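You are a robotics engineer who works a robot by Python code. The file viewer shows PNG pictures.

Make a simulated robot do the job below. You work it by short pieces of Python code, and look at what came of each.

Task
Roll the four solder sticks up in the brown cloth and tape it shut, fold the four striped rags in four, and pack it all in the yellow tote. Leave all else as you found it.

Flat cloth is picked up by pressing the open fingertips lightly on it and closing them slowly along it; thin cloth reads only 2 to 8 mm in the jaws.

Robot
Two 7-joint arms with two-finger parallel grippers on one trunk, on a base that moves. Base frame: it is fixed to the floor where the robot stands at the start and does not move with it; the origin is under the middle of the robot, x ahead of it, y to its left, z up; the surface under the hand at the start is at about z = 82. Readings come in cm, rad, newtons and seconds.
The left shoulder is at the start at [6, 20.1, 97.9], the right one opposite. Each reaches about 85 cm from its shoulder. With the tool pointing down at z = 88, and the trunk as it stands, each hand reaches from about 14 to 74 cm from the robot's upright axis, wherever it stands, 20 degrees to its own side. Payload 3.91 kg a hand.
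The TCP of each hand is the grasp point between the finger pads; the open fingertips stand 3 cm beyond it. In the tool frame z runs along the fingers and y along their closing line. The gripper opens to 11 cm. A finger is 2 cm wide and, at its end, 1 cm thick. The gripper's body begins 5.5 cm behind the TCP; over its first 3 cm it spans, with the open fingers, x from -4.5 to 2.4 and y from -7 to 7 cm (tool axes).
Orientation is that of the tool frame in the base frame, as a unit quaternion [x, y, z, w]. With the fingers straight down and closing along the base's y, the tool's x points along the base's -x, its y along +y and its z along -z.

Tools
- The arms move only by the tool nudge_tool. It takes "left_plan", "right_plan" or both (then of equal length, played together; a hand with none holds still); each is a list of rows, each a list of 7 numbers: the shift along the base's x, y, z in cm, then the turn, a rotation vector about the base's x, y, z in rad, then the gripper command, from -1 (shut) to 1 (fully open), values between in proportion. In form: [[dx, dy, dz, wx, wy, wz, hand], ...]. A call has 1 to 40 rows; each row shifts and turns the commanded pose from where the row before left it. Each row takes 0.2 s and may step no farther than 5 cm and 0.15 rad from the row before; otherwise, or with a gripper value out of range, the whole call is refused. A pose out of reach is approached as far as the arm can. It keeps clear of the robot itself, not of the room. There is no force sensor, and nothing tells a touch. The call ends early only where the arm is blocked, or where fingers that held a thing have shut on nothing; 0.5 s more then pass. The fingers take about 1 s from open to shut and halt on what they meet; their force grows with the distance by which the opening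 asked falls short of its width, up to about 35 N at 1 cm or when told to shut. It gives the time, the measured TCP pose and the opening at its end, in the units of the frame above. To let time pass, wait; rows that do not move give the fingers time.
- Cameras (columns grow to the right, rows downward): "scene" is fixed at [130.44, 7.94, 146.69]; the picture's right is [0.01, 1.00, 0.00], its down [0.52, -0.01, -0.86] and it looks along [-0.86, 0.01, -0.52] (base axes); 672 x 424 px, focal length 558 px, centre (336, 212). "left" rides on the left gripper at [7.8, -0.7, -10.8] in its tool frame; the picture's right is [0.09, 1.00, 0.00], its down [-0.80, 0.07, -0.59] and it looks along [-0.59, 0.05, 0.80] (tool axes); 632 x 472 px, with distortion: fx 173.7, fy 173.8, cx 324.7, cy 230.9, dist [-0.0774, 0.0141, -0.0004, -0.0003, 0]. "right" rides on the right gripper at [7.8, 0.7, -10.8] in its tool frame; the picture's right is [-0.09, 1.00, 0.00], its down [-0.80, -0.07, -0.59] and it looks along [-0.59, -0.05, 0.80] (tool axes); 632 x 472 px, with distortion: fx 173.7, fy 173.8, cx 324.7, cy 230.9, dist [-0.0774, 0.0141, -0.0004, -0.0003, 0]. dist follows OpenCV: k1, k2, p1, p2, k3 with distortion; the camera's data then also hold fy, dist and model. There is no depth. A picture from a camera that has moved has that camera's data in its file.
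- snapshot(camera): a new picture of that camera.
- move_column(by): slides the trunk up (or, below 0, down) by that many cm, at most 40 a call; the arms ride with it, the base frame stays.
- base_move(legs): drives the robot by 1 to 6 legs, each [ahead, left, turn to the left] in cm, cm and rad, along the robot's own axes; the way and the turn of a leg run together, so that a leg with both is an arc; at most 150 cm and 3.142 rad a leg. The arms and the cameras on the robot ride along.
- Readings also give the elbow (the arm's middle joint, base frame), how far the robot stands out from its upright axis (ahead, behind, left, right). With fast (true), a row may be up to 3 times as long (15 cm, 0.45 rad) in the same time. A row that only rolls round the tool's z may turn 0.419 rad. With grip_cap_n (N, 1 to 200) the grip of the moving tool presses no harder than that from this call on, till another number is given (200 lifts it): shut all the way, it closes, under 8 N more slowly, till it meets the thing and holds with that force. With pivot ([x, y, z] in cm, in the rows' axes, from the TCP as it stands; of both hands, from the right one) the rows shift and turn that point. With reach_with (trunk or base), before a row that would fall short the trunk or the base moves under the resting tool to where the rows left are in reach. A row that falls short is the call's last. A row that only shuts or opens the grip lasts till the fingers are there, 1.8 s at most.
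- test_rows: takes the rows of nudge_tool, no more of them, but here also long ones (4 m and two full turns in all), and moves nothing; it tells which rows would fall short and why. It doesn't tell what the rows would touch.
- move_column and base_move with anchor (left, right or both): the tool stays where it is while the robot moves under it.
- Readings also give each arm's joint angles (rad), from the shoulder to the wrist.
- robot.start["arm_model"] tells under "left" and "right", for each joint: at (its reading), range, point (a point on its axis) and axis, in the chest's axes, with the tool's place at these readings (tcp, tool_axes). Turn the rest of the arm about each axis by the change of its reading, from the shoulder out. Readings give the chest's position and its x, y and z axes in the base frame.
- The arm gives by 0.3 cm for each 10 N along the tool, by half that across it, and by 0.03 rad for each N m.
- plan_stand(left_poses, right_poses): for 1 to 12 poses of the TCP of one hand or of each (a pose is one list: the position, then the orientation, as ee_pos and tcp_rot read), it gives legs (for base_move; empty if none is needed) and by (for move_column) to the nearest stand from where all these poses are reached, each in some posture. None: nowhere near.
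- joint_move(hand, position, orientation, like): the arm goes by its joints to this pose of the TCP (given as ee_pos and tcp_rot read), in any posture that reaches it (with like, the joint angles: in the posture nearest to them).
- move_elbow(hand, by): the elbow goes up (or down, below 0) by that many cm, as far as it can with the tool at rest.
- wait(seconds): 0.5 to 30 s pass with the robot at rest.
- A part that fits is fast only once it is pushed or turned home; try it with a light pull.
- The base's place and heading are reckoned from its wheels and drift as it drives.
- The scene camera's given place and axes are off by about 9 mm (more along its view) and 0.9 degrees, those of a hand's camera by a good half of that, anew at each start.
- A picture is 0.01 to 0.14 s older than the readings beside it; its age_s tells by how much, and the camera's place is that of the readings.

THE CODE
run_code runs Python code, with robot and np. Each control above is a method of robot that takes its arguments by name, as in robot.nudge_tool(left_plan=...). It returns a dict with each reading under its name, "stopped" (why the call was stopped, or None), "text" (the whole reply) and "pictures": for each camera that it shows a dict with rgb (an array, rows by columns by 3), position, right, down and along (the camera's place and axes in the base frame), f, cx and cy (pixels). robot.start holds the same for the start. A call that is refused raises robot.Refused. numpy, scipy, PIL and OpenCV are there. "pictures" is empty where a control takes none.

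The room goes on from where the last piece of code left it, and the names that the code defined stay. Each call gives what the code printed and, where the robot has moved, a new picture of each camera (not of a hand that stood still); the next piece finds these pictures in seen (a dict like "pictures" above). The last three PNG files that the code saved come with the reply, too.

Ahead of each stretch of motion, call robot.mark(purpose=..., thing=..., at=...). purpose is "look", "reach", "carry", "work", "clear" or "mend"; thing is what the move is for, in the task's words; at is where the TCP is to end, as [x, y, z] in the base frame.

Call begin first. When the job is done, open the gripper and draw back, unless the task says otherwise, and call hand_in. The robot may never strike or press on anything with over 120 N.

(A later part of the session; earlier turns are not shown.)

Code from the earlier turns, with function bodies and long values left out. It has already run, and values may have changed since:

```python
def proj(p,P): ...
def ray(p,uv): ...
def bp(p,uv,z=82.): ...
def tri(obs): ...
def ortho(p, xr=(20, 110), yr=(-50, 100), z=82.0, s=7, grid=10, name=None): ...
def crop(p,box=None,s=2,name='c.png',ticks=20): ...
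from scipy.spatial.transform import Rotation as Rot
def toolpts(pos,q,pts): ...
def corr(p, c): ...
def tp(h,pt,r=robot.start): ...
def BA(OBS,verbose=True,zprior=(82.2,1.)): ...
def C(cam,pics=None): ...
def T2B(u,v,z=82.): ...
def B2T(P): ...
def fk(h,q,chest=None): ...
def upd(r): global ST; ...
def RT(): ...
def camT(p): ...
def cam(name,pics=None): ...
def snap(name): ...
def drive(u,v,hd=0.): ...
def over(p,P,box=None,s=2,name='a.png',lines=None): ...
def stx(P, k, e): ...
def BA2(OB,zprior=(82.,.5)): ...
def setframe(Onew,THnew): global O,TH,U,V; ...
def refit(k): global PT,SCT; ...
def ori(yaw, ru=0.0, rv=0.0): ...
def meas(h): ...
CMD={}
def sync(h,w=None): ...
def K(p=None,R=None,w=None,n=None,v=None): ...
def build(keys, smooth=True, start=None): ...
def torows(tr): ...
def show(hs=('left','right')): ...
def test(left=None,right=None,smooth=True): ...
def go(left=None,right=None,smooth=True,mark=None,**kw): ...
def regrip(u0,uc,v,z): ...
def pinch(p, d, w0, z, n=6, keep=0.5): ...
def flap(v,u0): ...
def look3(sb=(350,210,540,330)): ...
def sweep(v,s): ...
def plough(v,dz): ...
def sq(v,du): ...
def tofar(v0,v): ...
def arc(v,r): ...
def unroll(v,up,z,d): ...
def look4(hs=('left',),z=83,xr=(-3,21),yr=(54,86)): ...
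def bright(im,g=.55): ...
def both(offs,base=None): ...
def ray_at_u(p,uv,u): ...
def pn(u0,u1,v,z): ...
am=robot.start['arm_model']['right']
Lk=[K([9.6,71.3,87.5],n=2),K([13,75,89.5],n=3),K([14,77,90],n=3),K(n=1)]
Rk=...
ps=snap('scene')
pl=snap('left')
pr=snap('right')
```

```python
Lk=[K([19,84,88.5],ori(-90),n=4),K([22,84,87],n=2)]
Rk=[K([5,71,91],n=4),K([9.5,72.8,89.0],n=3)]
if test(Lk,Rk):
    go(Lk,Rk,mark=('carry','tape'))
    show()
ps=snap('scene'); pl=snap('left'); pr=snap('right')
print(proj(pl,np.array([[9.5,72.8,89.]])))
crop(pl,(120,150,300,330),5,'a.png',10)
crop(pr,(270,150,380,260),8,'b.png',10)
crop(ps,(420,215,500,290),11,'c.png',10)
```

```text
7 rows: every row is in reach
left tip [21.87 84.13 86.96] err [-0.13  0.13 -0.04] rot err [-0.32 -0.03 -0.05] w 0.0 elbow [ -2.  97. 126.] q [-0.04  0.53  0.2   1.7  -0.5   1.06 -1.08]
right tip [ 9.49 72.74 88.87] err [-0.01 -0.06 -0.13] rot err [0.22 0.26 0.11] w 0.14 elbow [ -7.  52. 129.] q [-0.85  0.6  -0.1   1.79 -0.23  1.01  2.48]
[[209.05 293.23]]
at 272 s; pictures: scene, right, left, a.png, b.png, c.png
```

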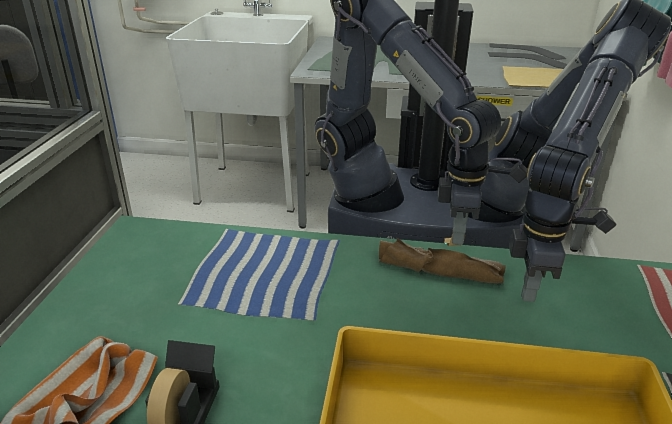

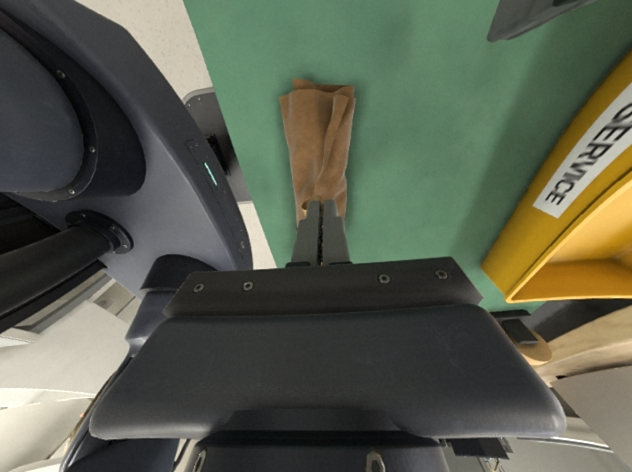

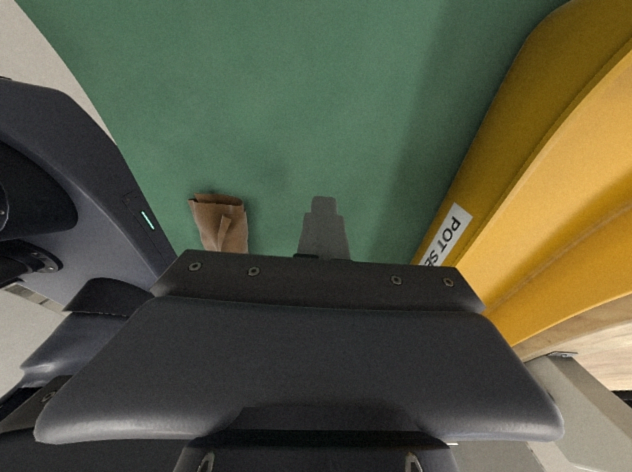

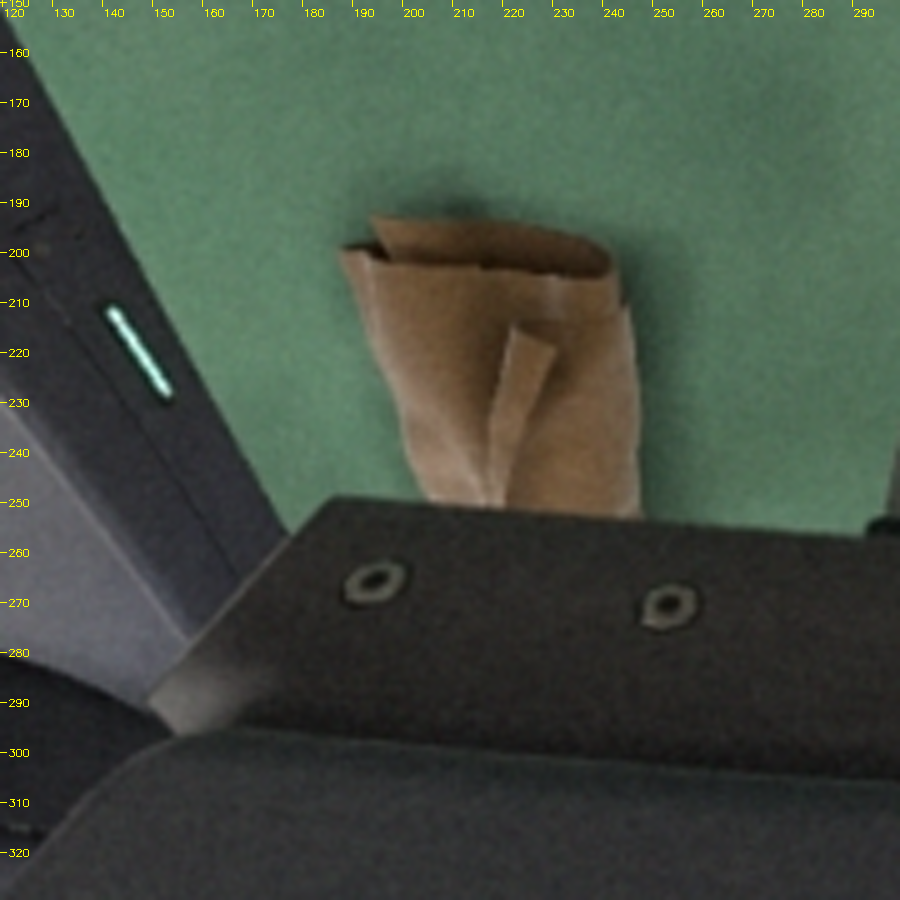

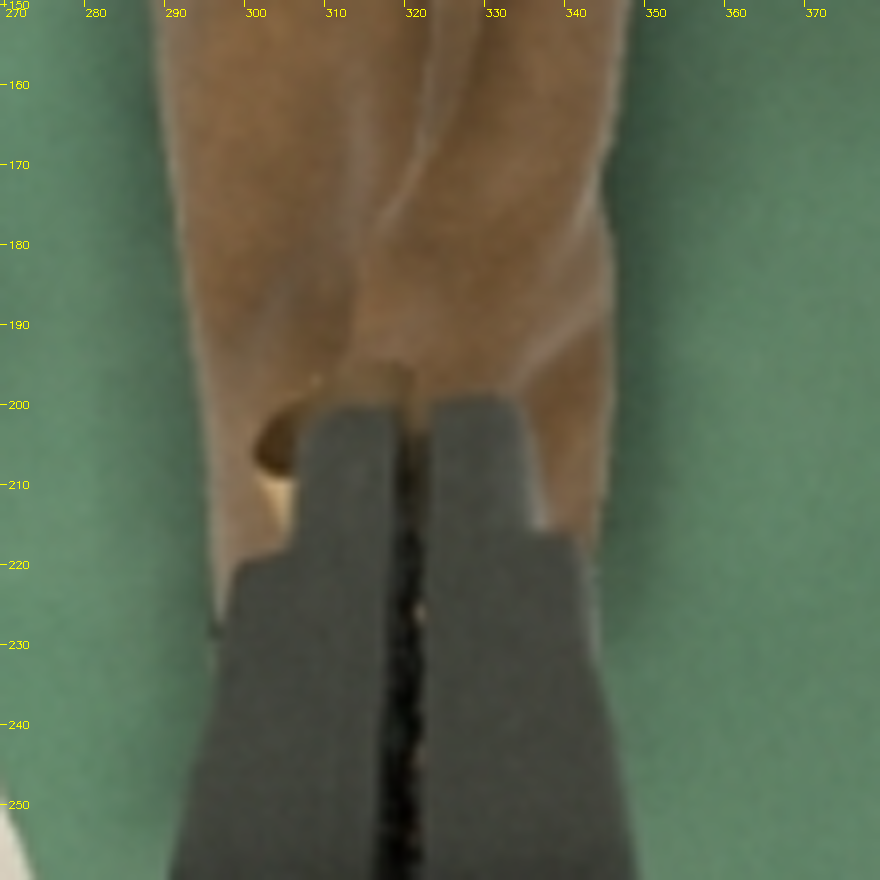

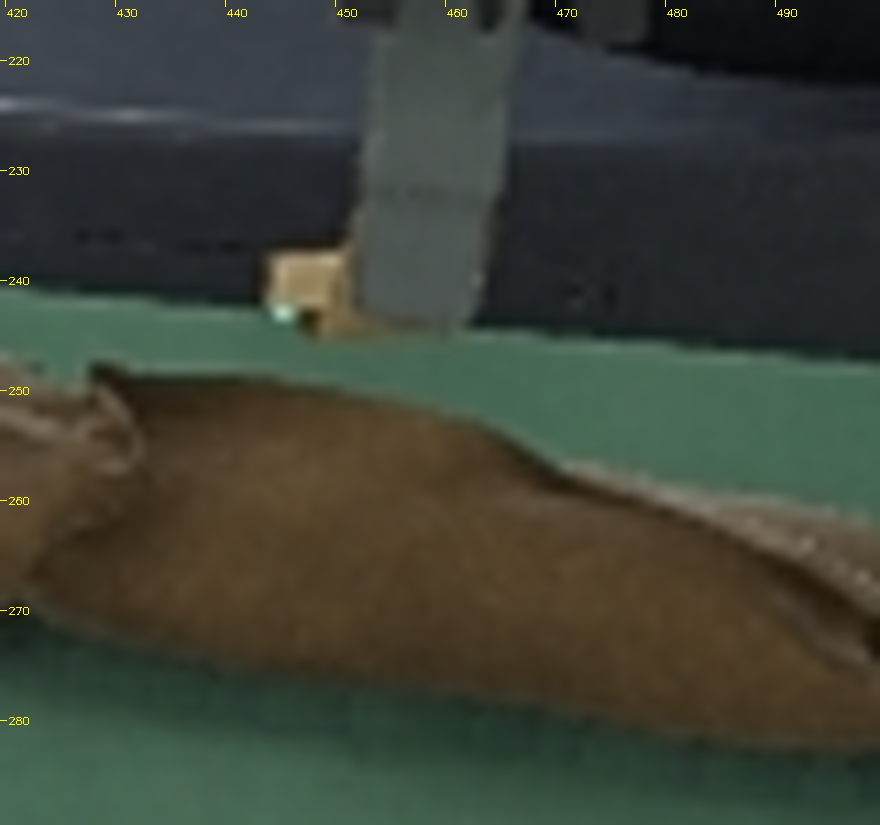

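```python
ortho(pr,(2,16),(66,84),85.2,55,1,'a.png')
ortho(pr,(2,16),(66,84),83.5,55,1,'b.png')
for uv in [(432,248.5),(444,249),(453,250.5),(462,253),(470,257)]:
    print(uv,[ray_at_u(ps,uv,u).round(2) for u in (7.5,8.5,9.5)])
print(pr['position'])
```

```text
(432, 248.5) [array([ 7.5 , 68.44, 85.32]), array([ 8.5 , 68.37, 85.99]), array([ 9.5 , 68.31, 86.67])]
(444, 249) [array([ 7.5 , 70.73, 85.44]), array([ 8.5 , 70.64, 86.12]), array([ 9.5 , 70.55, 86.8 ])]
(453, 250.5) [array([ 7.5 , 72.47, 85.28]), array([ 8.5 , 72.36, 85.96]), array([ 9.5 , 72.25, 86.64])]
(462, 253) [array([ 7.5 , 74.24, 84.88]), array([ 8.5 , 74.11, 85.56]), array([ 9.5 , 73.98, 86.25])]
(470, 257) [array([ 7.5 , 75.86, 84.11]), array([ 8.5 , 75.71, 84.8 ]), array([ 9.5 , 75.57, 85.49])]
[ 10.47  80.19 102.28]
at 272 s; pictures: a.png, b.png
```

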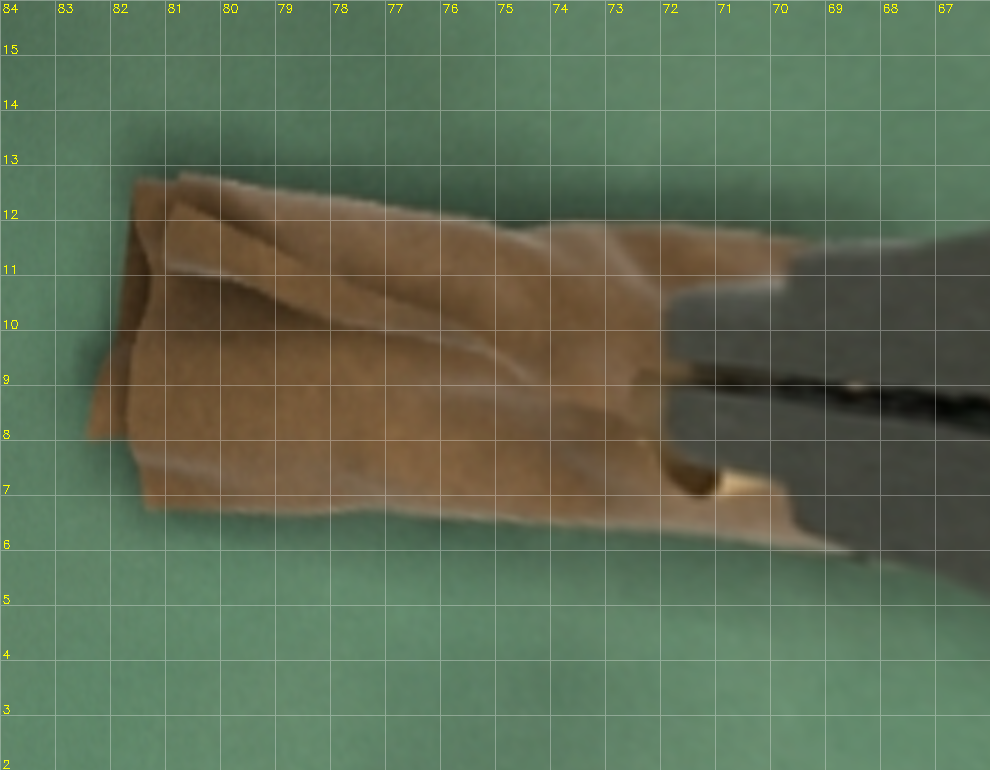

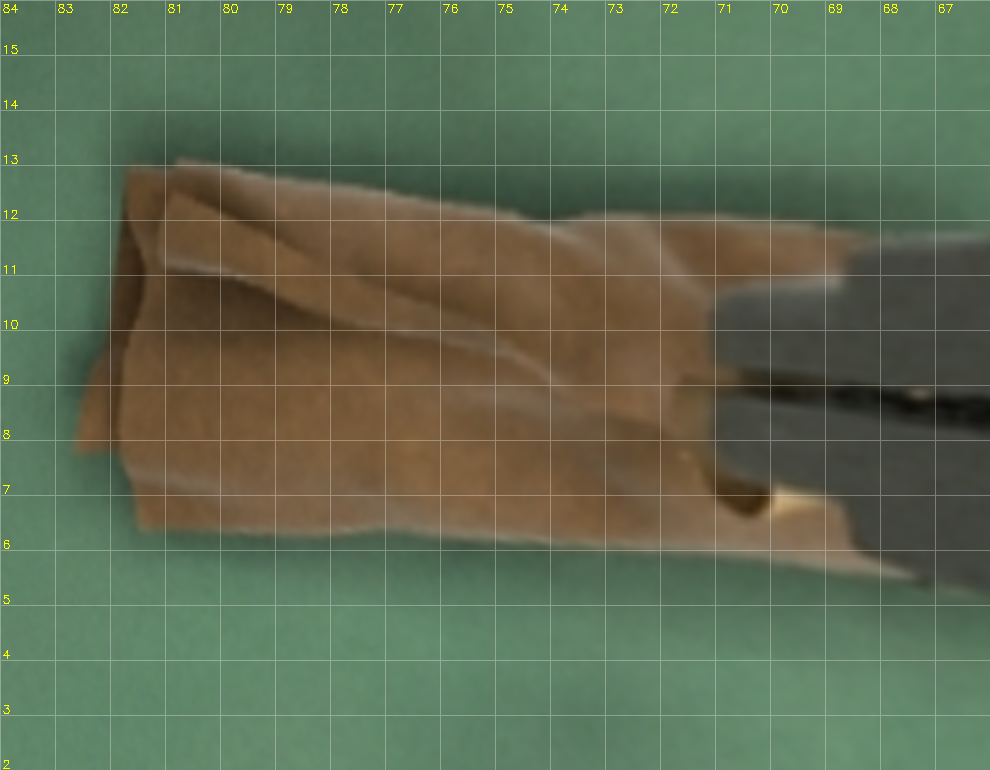

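```python
yaw=-101; Rt=ori(yaw); dr=np.array([np.sin(np.radians(yaw)),-np.cos(np.radians(yaw)),0.]); print(dr)
E=np.array([10.45,72.9,0.])
def kk(w,z,n=1): return K(E+dr*w/2+[0,0,z],Rt,w=w,n=n)
go(None,[K(E+[0,0,87.2],Rt,n=3),K(E+[0,0,86.0],n=3),K(n=1)],mark=('carry','tape'))
pr=snap('right'); crop(pr,(275,160,365,250),10,'a.png',10); show(['right'])
Rk=[kk(.5,85.9),kk(.85,85.75),kk(1.2,85.62),kk(1.55,85.52),kk(1.9,85.45),kk(2.25,85.4),kk(2.6,85.33),kk(2.95,85.25),kk(2.95,85.25)]
go(None,Rk,smooth=False,mark=('work','tape'))
show(['right'])
ps=snap('scene'); pr=snap('right')
crop(pr,(275,160,365,250),10,'b.png',10)
crop(ps,(420,215,500,290),11,'c.png',10)
```

```text
[-0.98  0.19  0.  ]
right tip [10.45 72.86 85.94] err [-0.   -0.04 -0.06] rot err [0.16 0.16 0.4 ] w 0.14 elbow [ -6.  54. 128.] q [-0.86  0.67 -0.15  1.8  -0.2   0.92  2.63]
right tip [ 9.06 73.15 85.2 ] err [ 0.06 -0.03 -0.05] rot err [ 0.    0.32 -0.01] w 2.95 elbow [ -6.  54. 128.] q [-0.89  0.67 -0.15  1.84 -0.2   0.9   2.67]
at 275 s; pictures: scene, right, a.png, b.png, c.png
```

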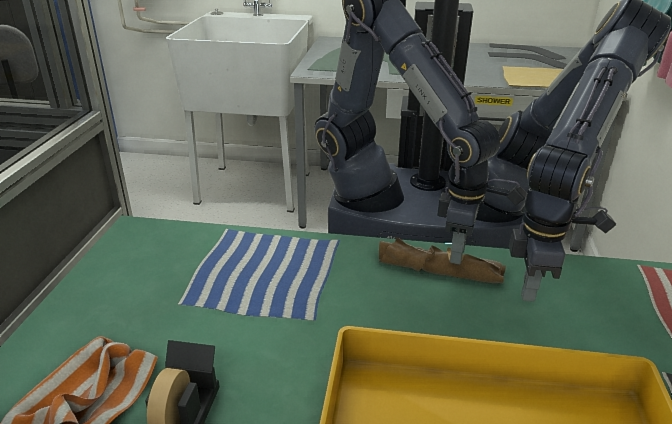

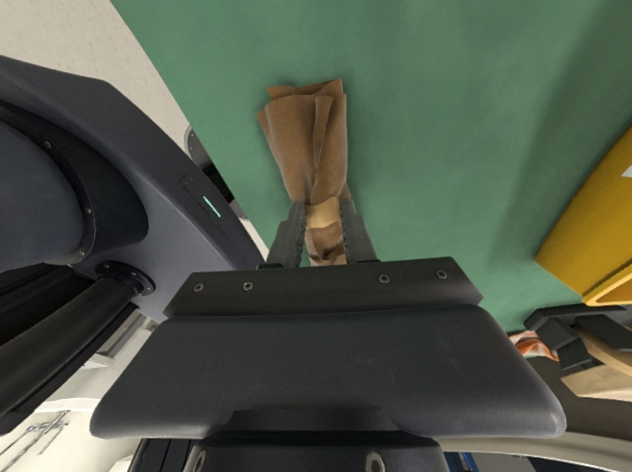

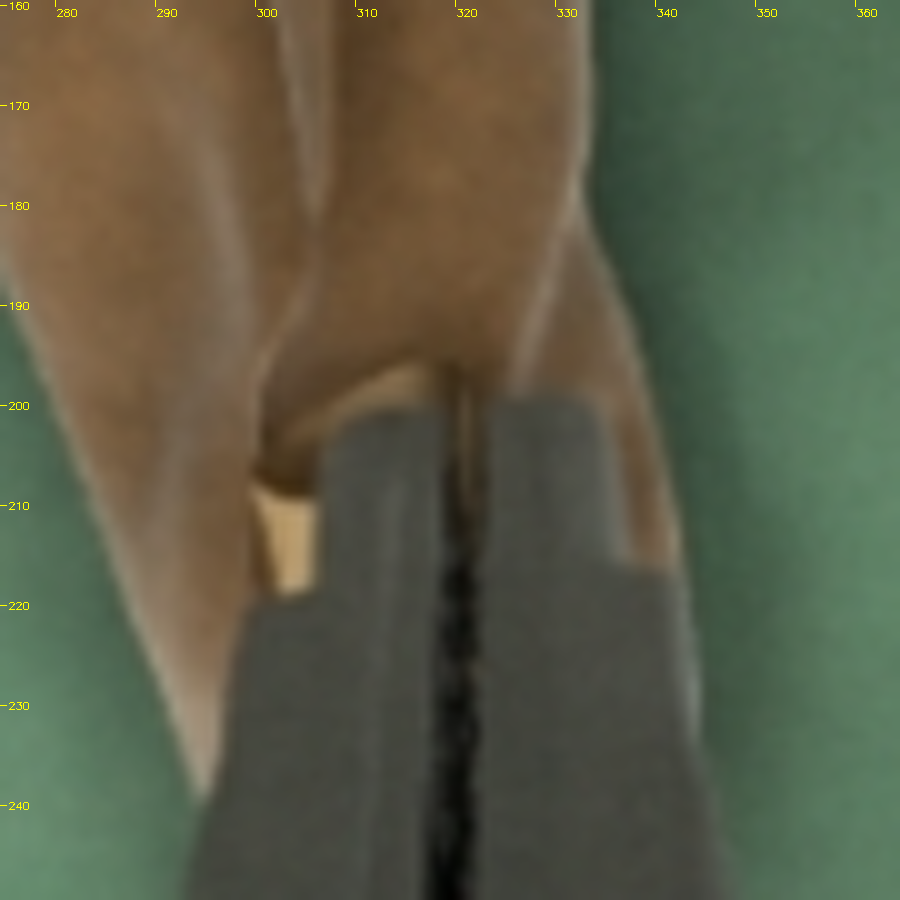

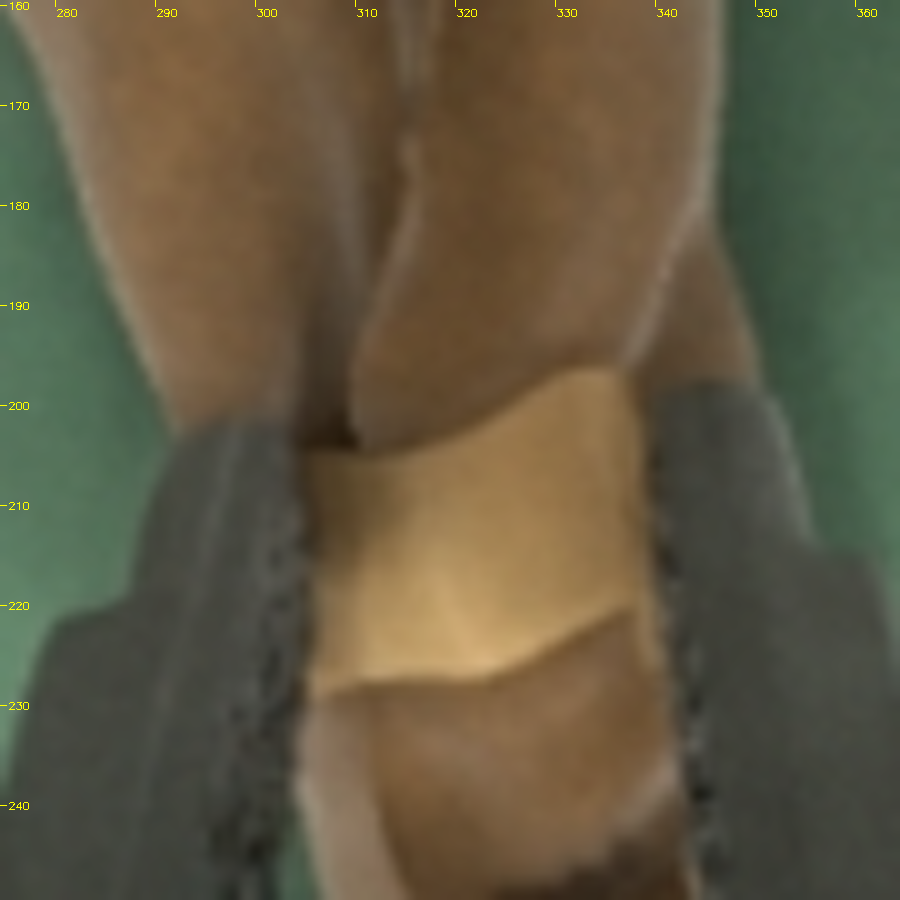

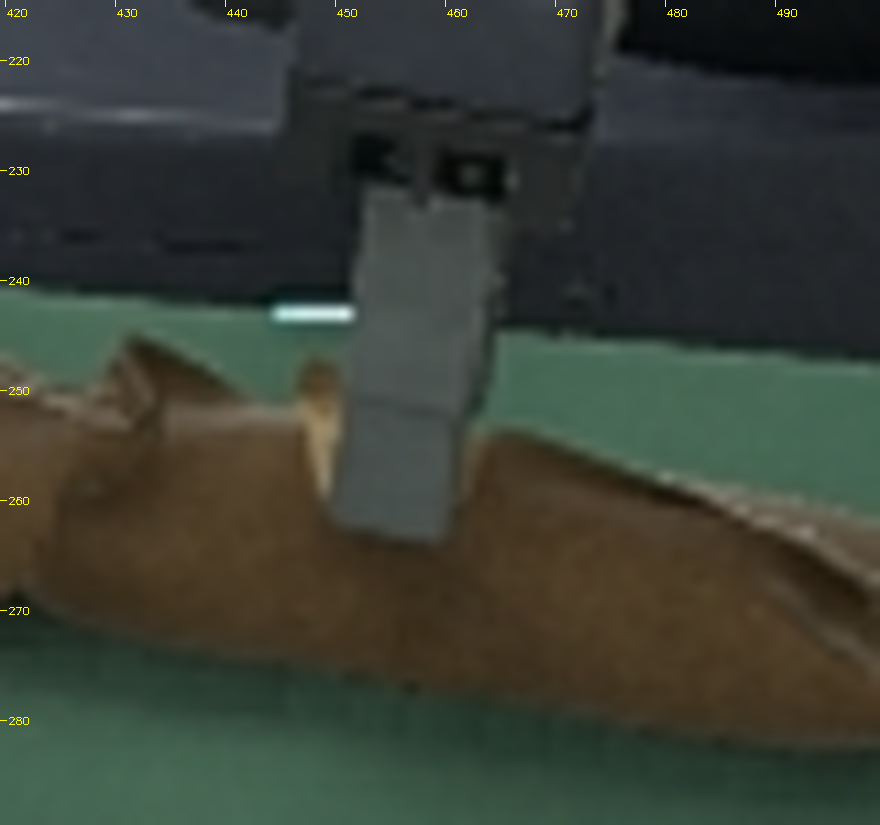

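```python
ax=np.cross([0,0,1.],dr)   # turning about this lowers the rear finger
def kt(w,tilt,z,n=1,sh=0.):
    Rr=Rot.from_rotvec(np.radians(tilt)*ax).as_matrix(); d=Rr@dr
    return K(E+dr*sh+d*w/2+[0,0,z],Rr@Rt,w=w,n=n)
print(Rot.from_rotvec(.2*ax).apply(dr))
Rk=[kt(3.35,2.5,85.25),kt(3.75,5,85.25),kt(4.15,7.5,85.25),kt(4.55,10,85.25),kt(4.95,12,85.25),kt(5.35,13.5,85.25),kt(5.7,14.5,85.25),kt(5.7,14.5,85.25)]
if test(None,Rk,smooth=False):
    go(None,Rk,smooth=False,mark=('work','tape'))
show(['right'])
ps=snap('scene'); pr=snap('right')
crop(pr,(270,160,370,250),10,'a.png',10)
crop(ps,(420,215,500,290),11,'b.png',10)
```

```text
[-0.96  0.19 -0.2 ]
8 rows: every row is in reach
right tip [ 7.76 73.4  84.42] err [ 0.02 -0.03 -0.11] rot err [ 0.06  0.22 -0.09] w 5.65 elbow [-13.  58. 129.] q [-1.26  0.69 -0.42  1.99 -0.28  0.68  2.87]
at 277 s; pictures: scene, right, a.png, b.png
```

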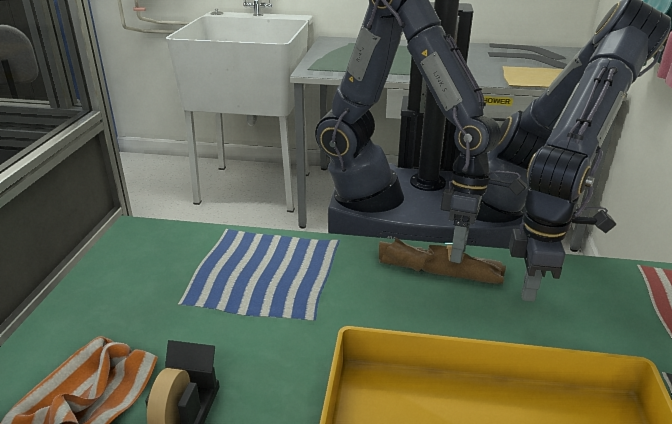

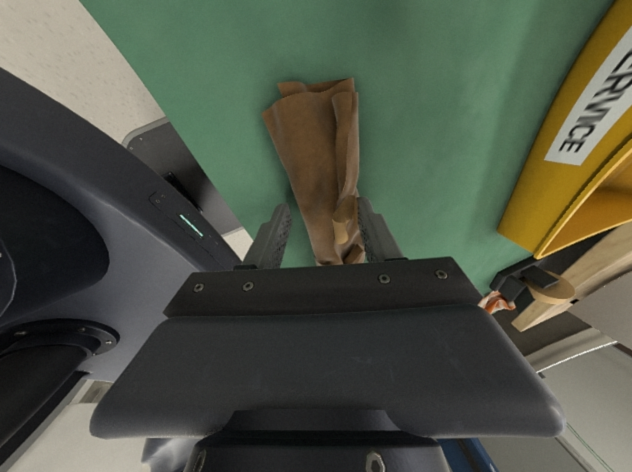

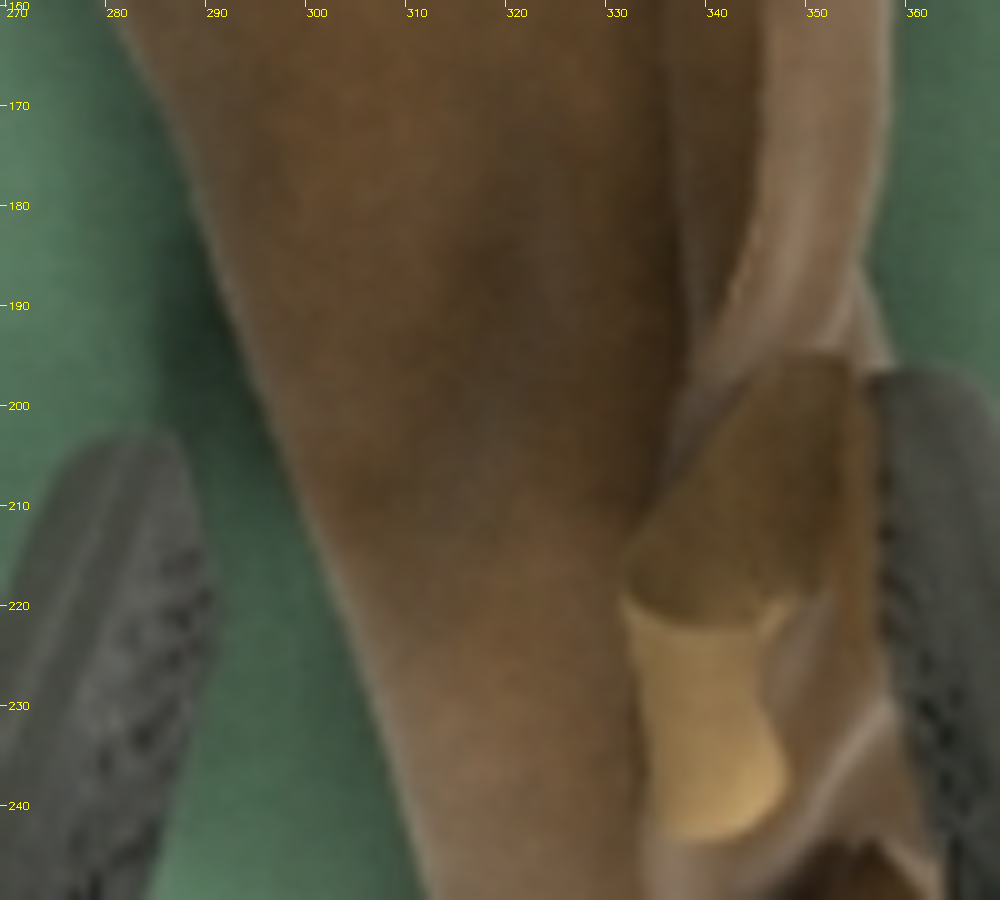

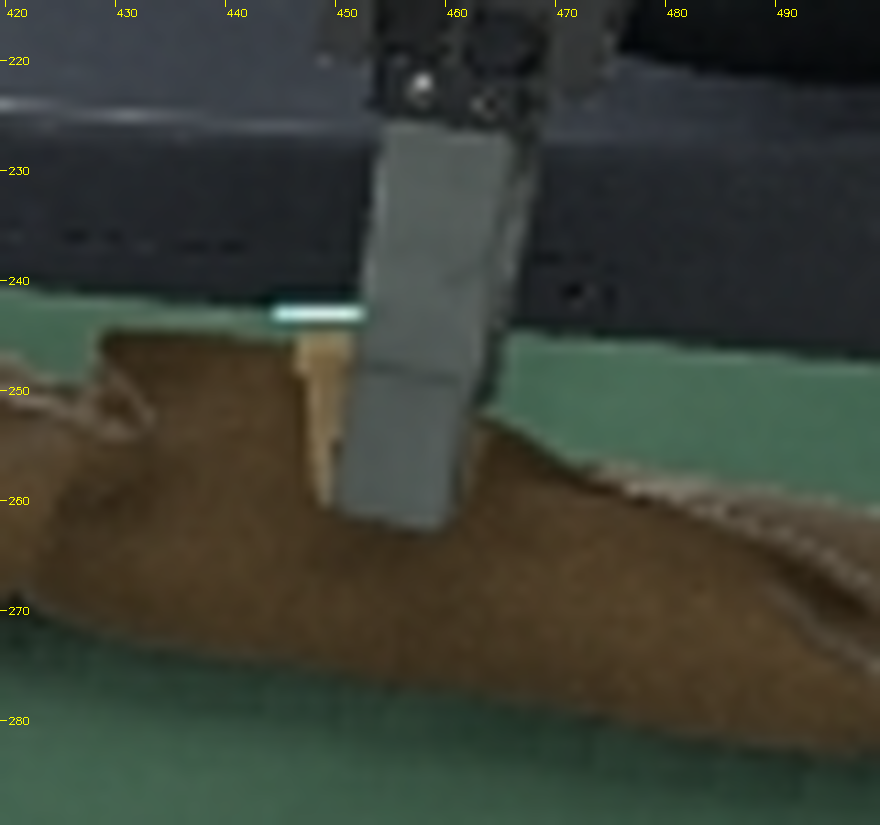

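```python
def ke(e,w,tilt=0.,n=1):
    Rr=Rot.from_rotvec(np.radians(tilt)*ax).as_matrix(); d=Rr@dr
    return K(np.array(e,float)+d*w/2,Rr@Rt,w=w,n=n)
go(None,[ke([9.9,73.0,86.2],5.2,7,3),ke([9.0,73.15,87.0],4.6,0,4),K(n=1)],mark=('mend','tape'))
show(['right'])
ps=snap('scene'); pr=snap('right')
crop(pr,(270,150,380,260),9,'a.png',10)
crop(ps,(420,215,500,290),11,'b.png',10)
```

```text
right tip [ 6.82 73.53 86.91] err [ 0.07 -0.06 -0.09] rot err [-0.16  0.33 -0.01] w 4.55 elbow [ -9.  55. 130.] q [-1.07  0.64 -0.31  1.86 -0.07  0.92  2.61]
at 279 s; pictures: scene, right, a.png, b.png
```

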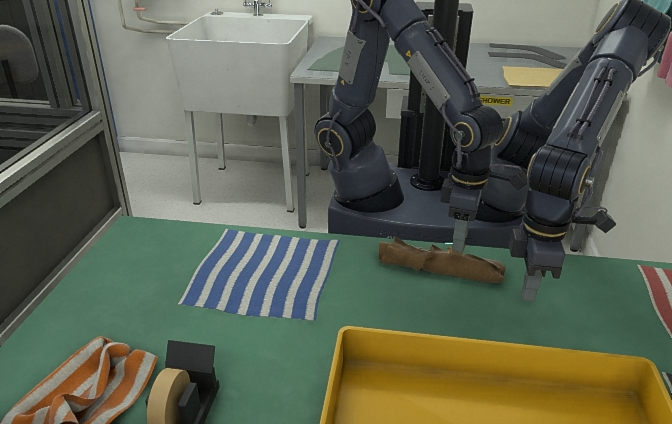

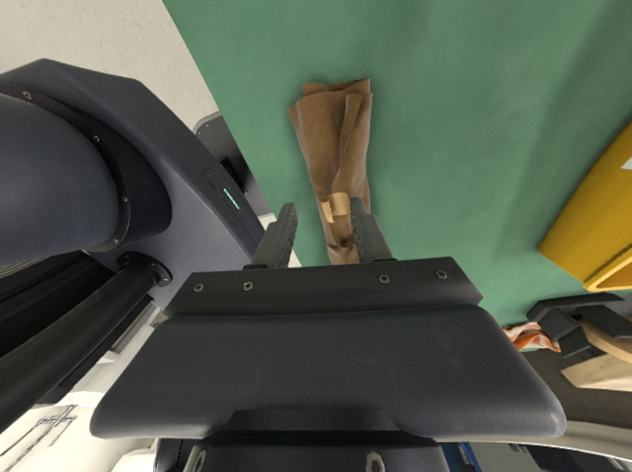

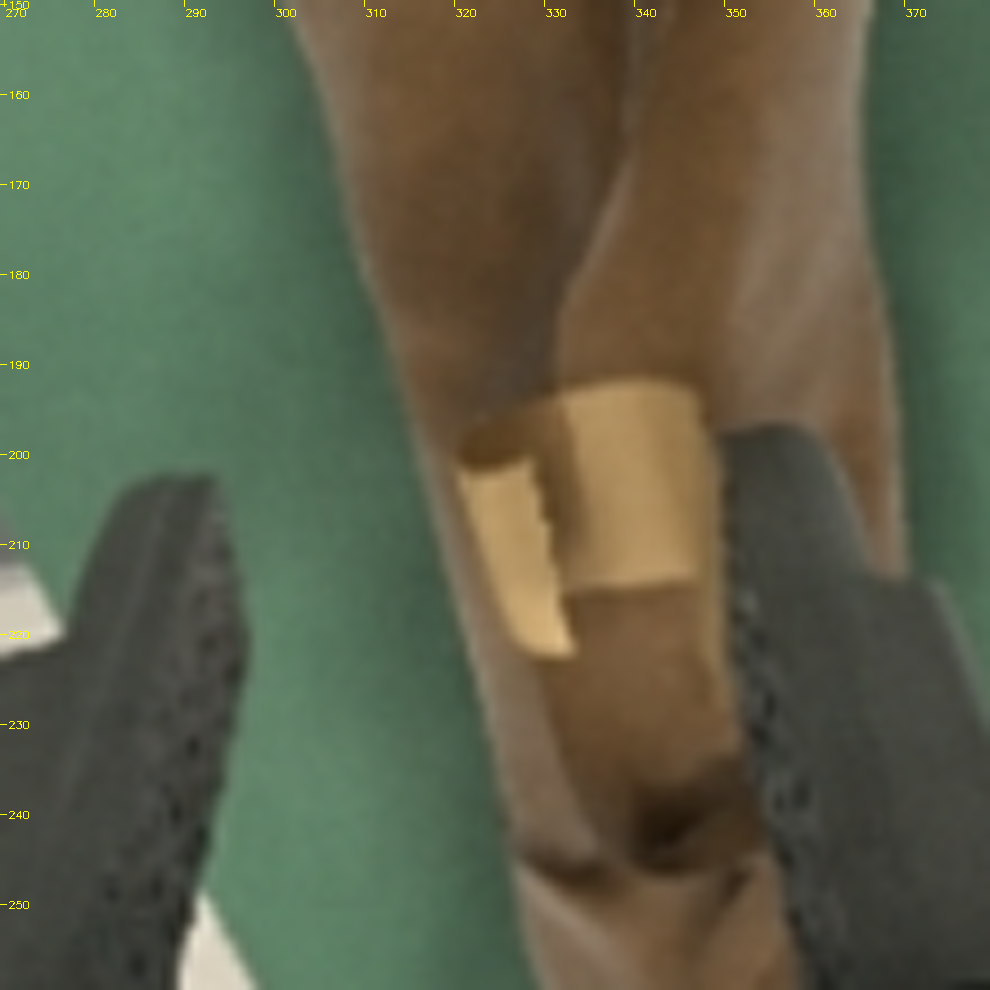

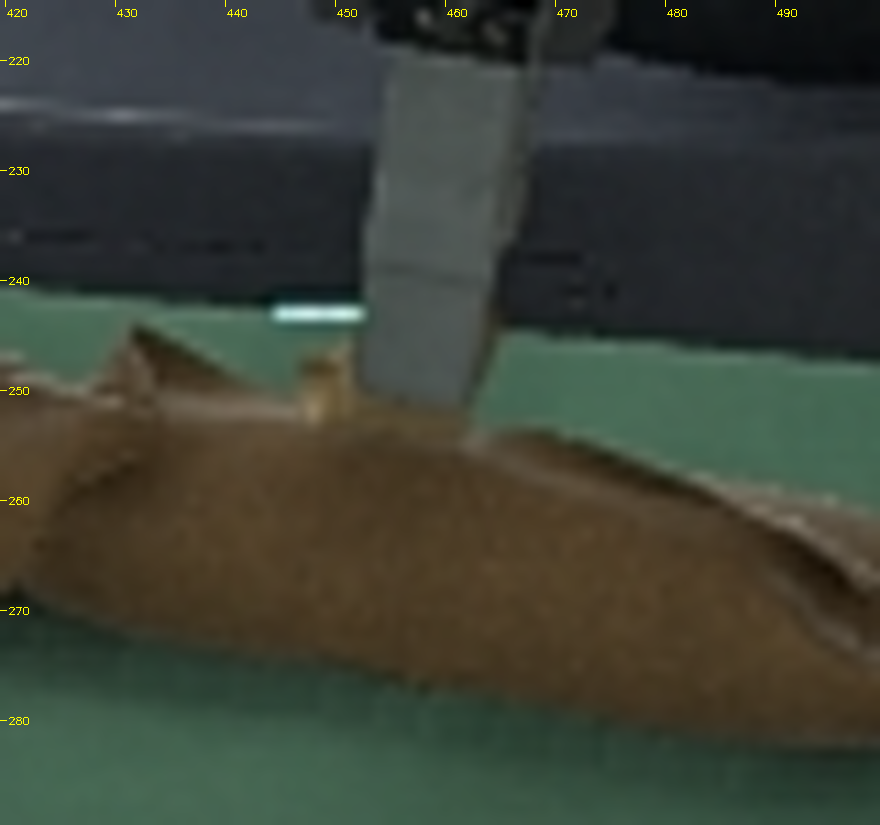

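```python
Rk=[ke([9.0,73.15,87.1],0,0,7),ke([9.4,73.1,86.2],0,0,2),ke([10.0,73.0,85.4],0,2,3),ke([10.05,73.0,84.8],0,3,2),K(n=2)]
go(None,Rk,smooth=False,mark=('work','tape'))
show(['right'])
ps=snap('scene'); pr=snap('right')
crop(pr,(270,150,380,260),9,'a.png',10)
crop(ps,(420,215,500,290),11,'b.png',10)
```

```text
right tip [10.18 73.01 85.07] err [0.13 0.01 0.27] rot err [0.37 0.35 0.06] w 0.14 elbow [ -8.  56. 129.] q [-1.03  0.7  -0.34  1.84 -0.1   0.84  2.58]
at 282 s; pictures: scene, right, a.png, b.png
```

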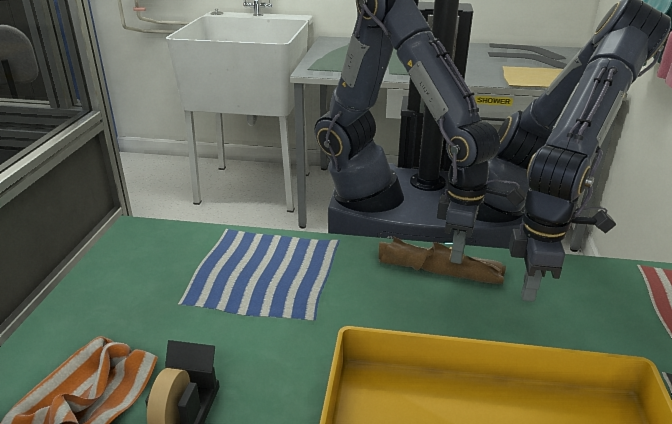

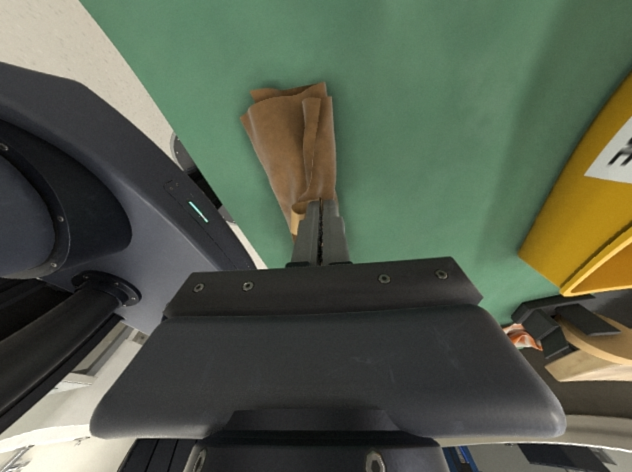

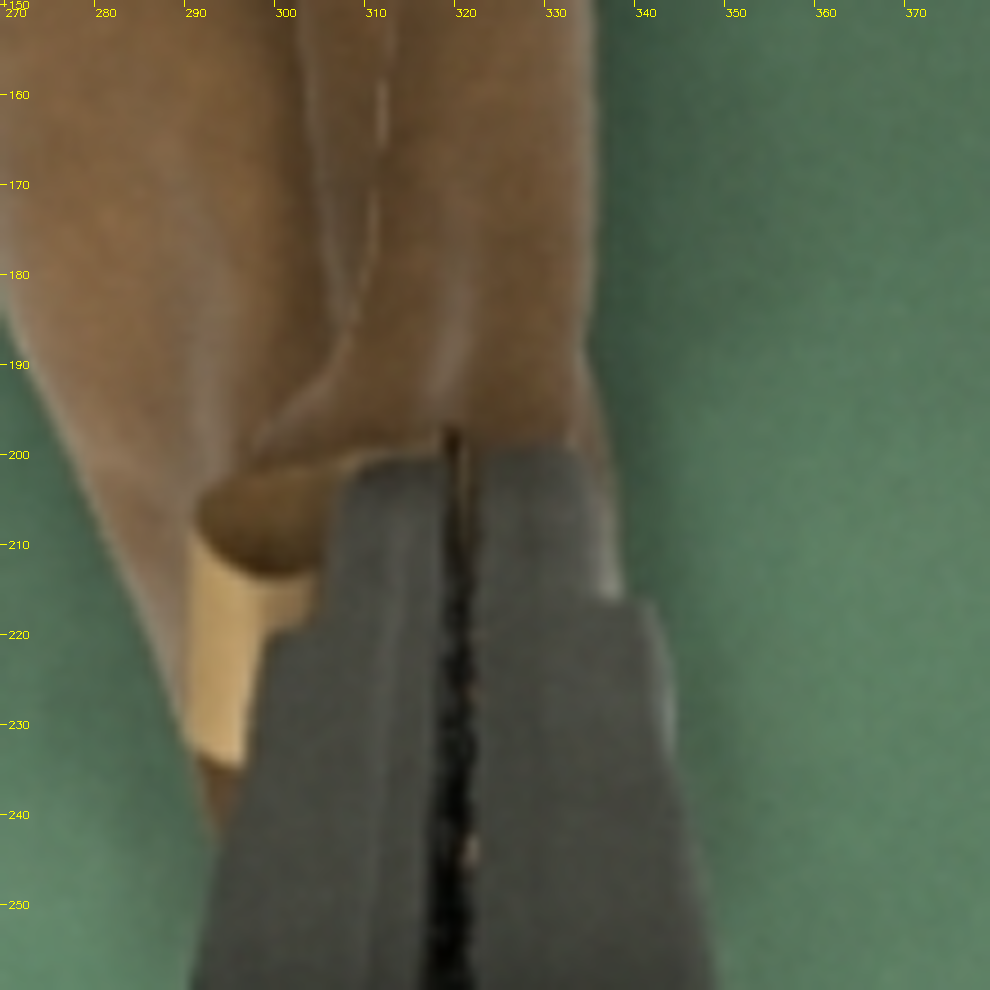

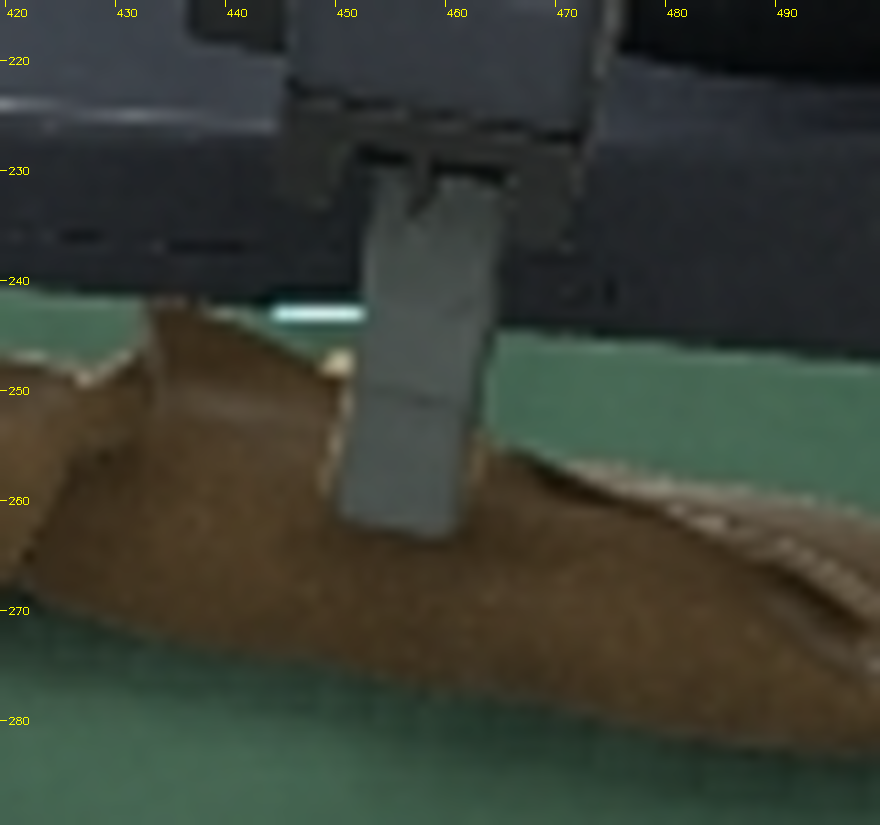

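```python
def kr(e,w,tilt=0.,n=1):
    # e: inner tip edge of the rear finger
    Rr=Rot.from_rotvec(np.radians(tilt)*ax).as_matrix(); d=Rr@dr
    return K(np.array(e,float)-d*w/2,Rr@Rt,w=w,n=n)
e0=[10.05,73.0,84.97]
go(None,[kr(e0,0,3,1),kr(e0,4.4,3,11),K(n=1)],smooth=False,mark=('work','tape'))
show(['right'])
ps=snap('scene'); pr=snap('right')
crop(pr,(260,150,370,260),9,'a.png',10)
crop(ps,(420,215,500,290),11,'b.png',10)
```

```text
right tip [12.23 72.59 85.12] err [0.03 0.01 0.04] rot err [0.21 0.68 0.06] w 4.45 elbow [ -7.  56. 128.] q [-0.98  0.72 -0.34  1.78 -0.1   0.87  2.53]
at 285 s; pictures: scene, right, a.png, b.png
```

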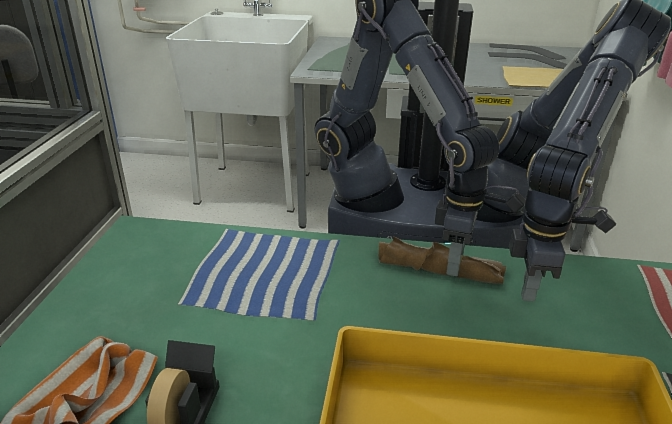

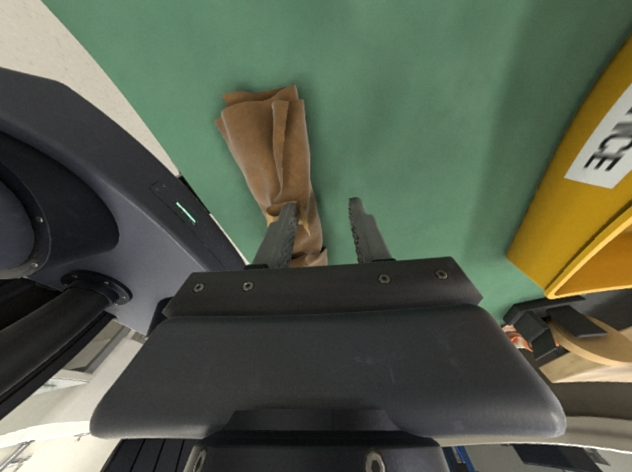

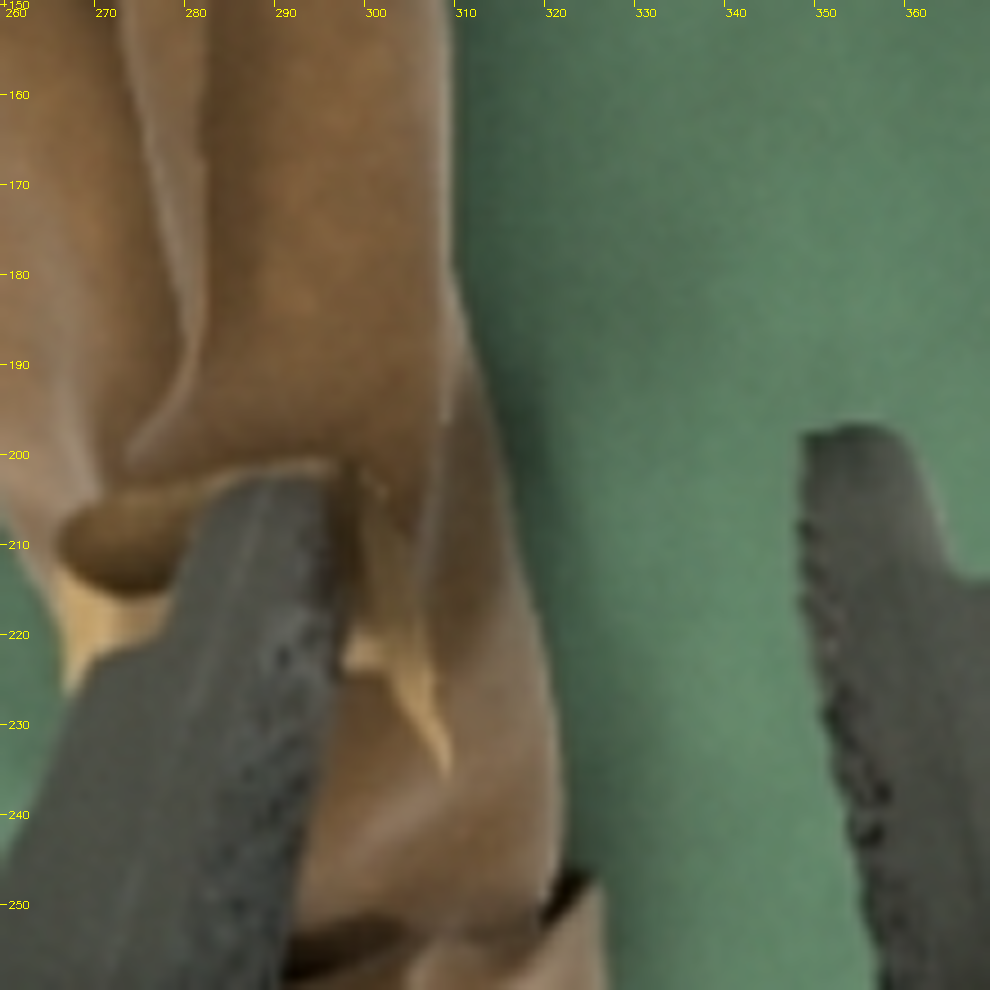

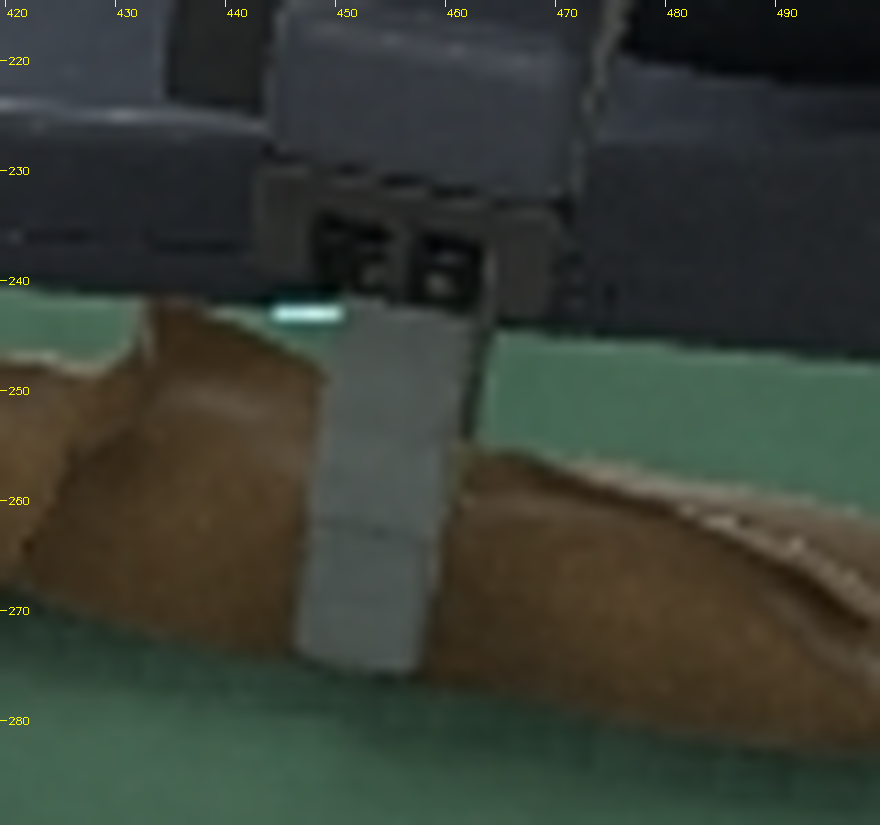

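```python
def edge_z():
    p,R,w=meas('right'); c=CMD['right']; return p[2]-c[0][2]
robot.mark(purpose='work',thing='tape',at=[round(float(x),1) for x in T2B(10,73,87)])
zc=85.05; prof=[]
for eu in (9.2,8.4):
    ev=73.0+(10.05-eu)*.1; w=14.2-eu
    go(None,[kr([eu+.3,ev,zc+.15],w-.3,3,2),kr([eu,ev,zc+.1],w,3,1),kr([eu,ev,zc-.35],w,3,2)],smooth=False)
    z=zc-.35
    for k in range(3):
        e=edge_z()
        if e>.08: break
        z-=.4; go(None,[kr([eu,ev,z],w,3,1)],smooth=False)
    e=edge_z(); zc=z+e+.08; prof.append((eu,round(zc,2),round(e,2)))
print(prof); show(['right'])
ps=snap('scene'); pr=snap('right')
crop(pr,(240,150,350,260),9,'a.png',10)
crop(ps,(420,215,500,290),11,'b.png',10)
```

```text
[(9.2, np.float64(85.06), np.float64(0.28)), (8.4, np.float64(85.03), np.float64(0.24))]
right tip [11.28 72.64 85.1 ] err [0.04 0.03 0.24] rot err [0.05 0.52 0.05] w 5.8 elbow [ -7.  56. 128.] q [-1.    0.71 -0.34  1.81 -0.1   0.86  2.55]
at 288 s; pictures: scene, right, a.png, b.png
```

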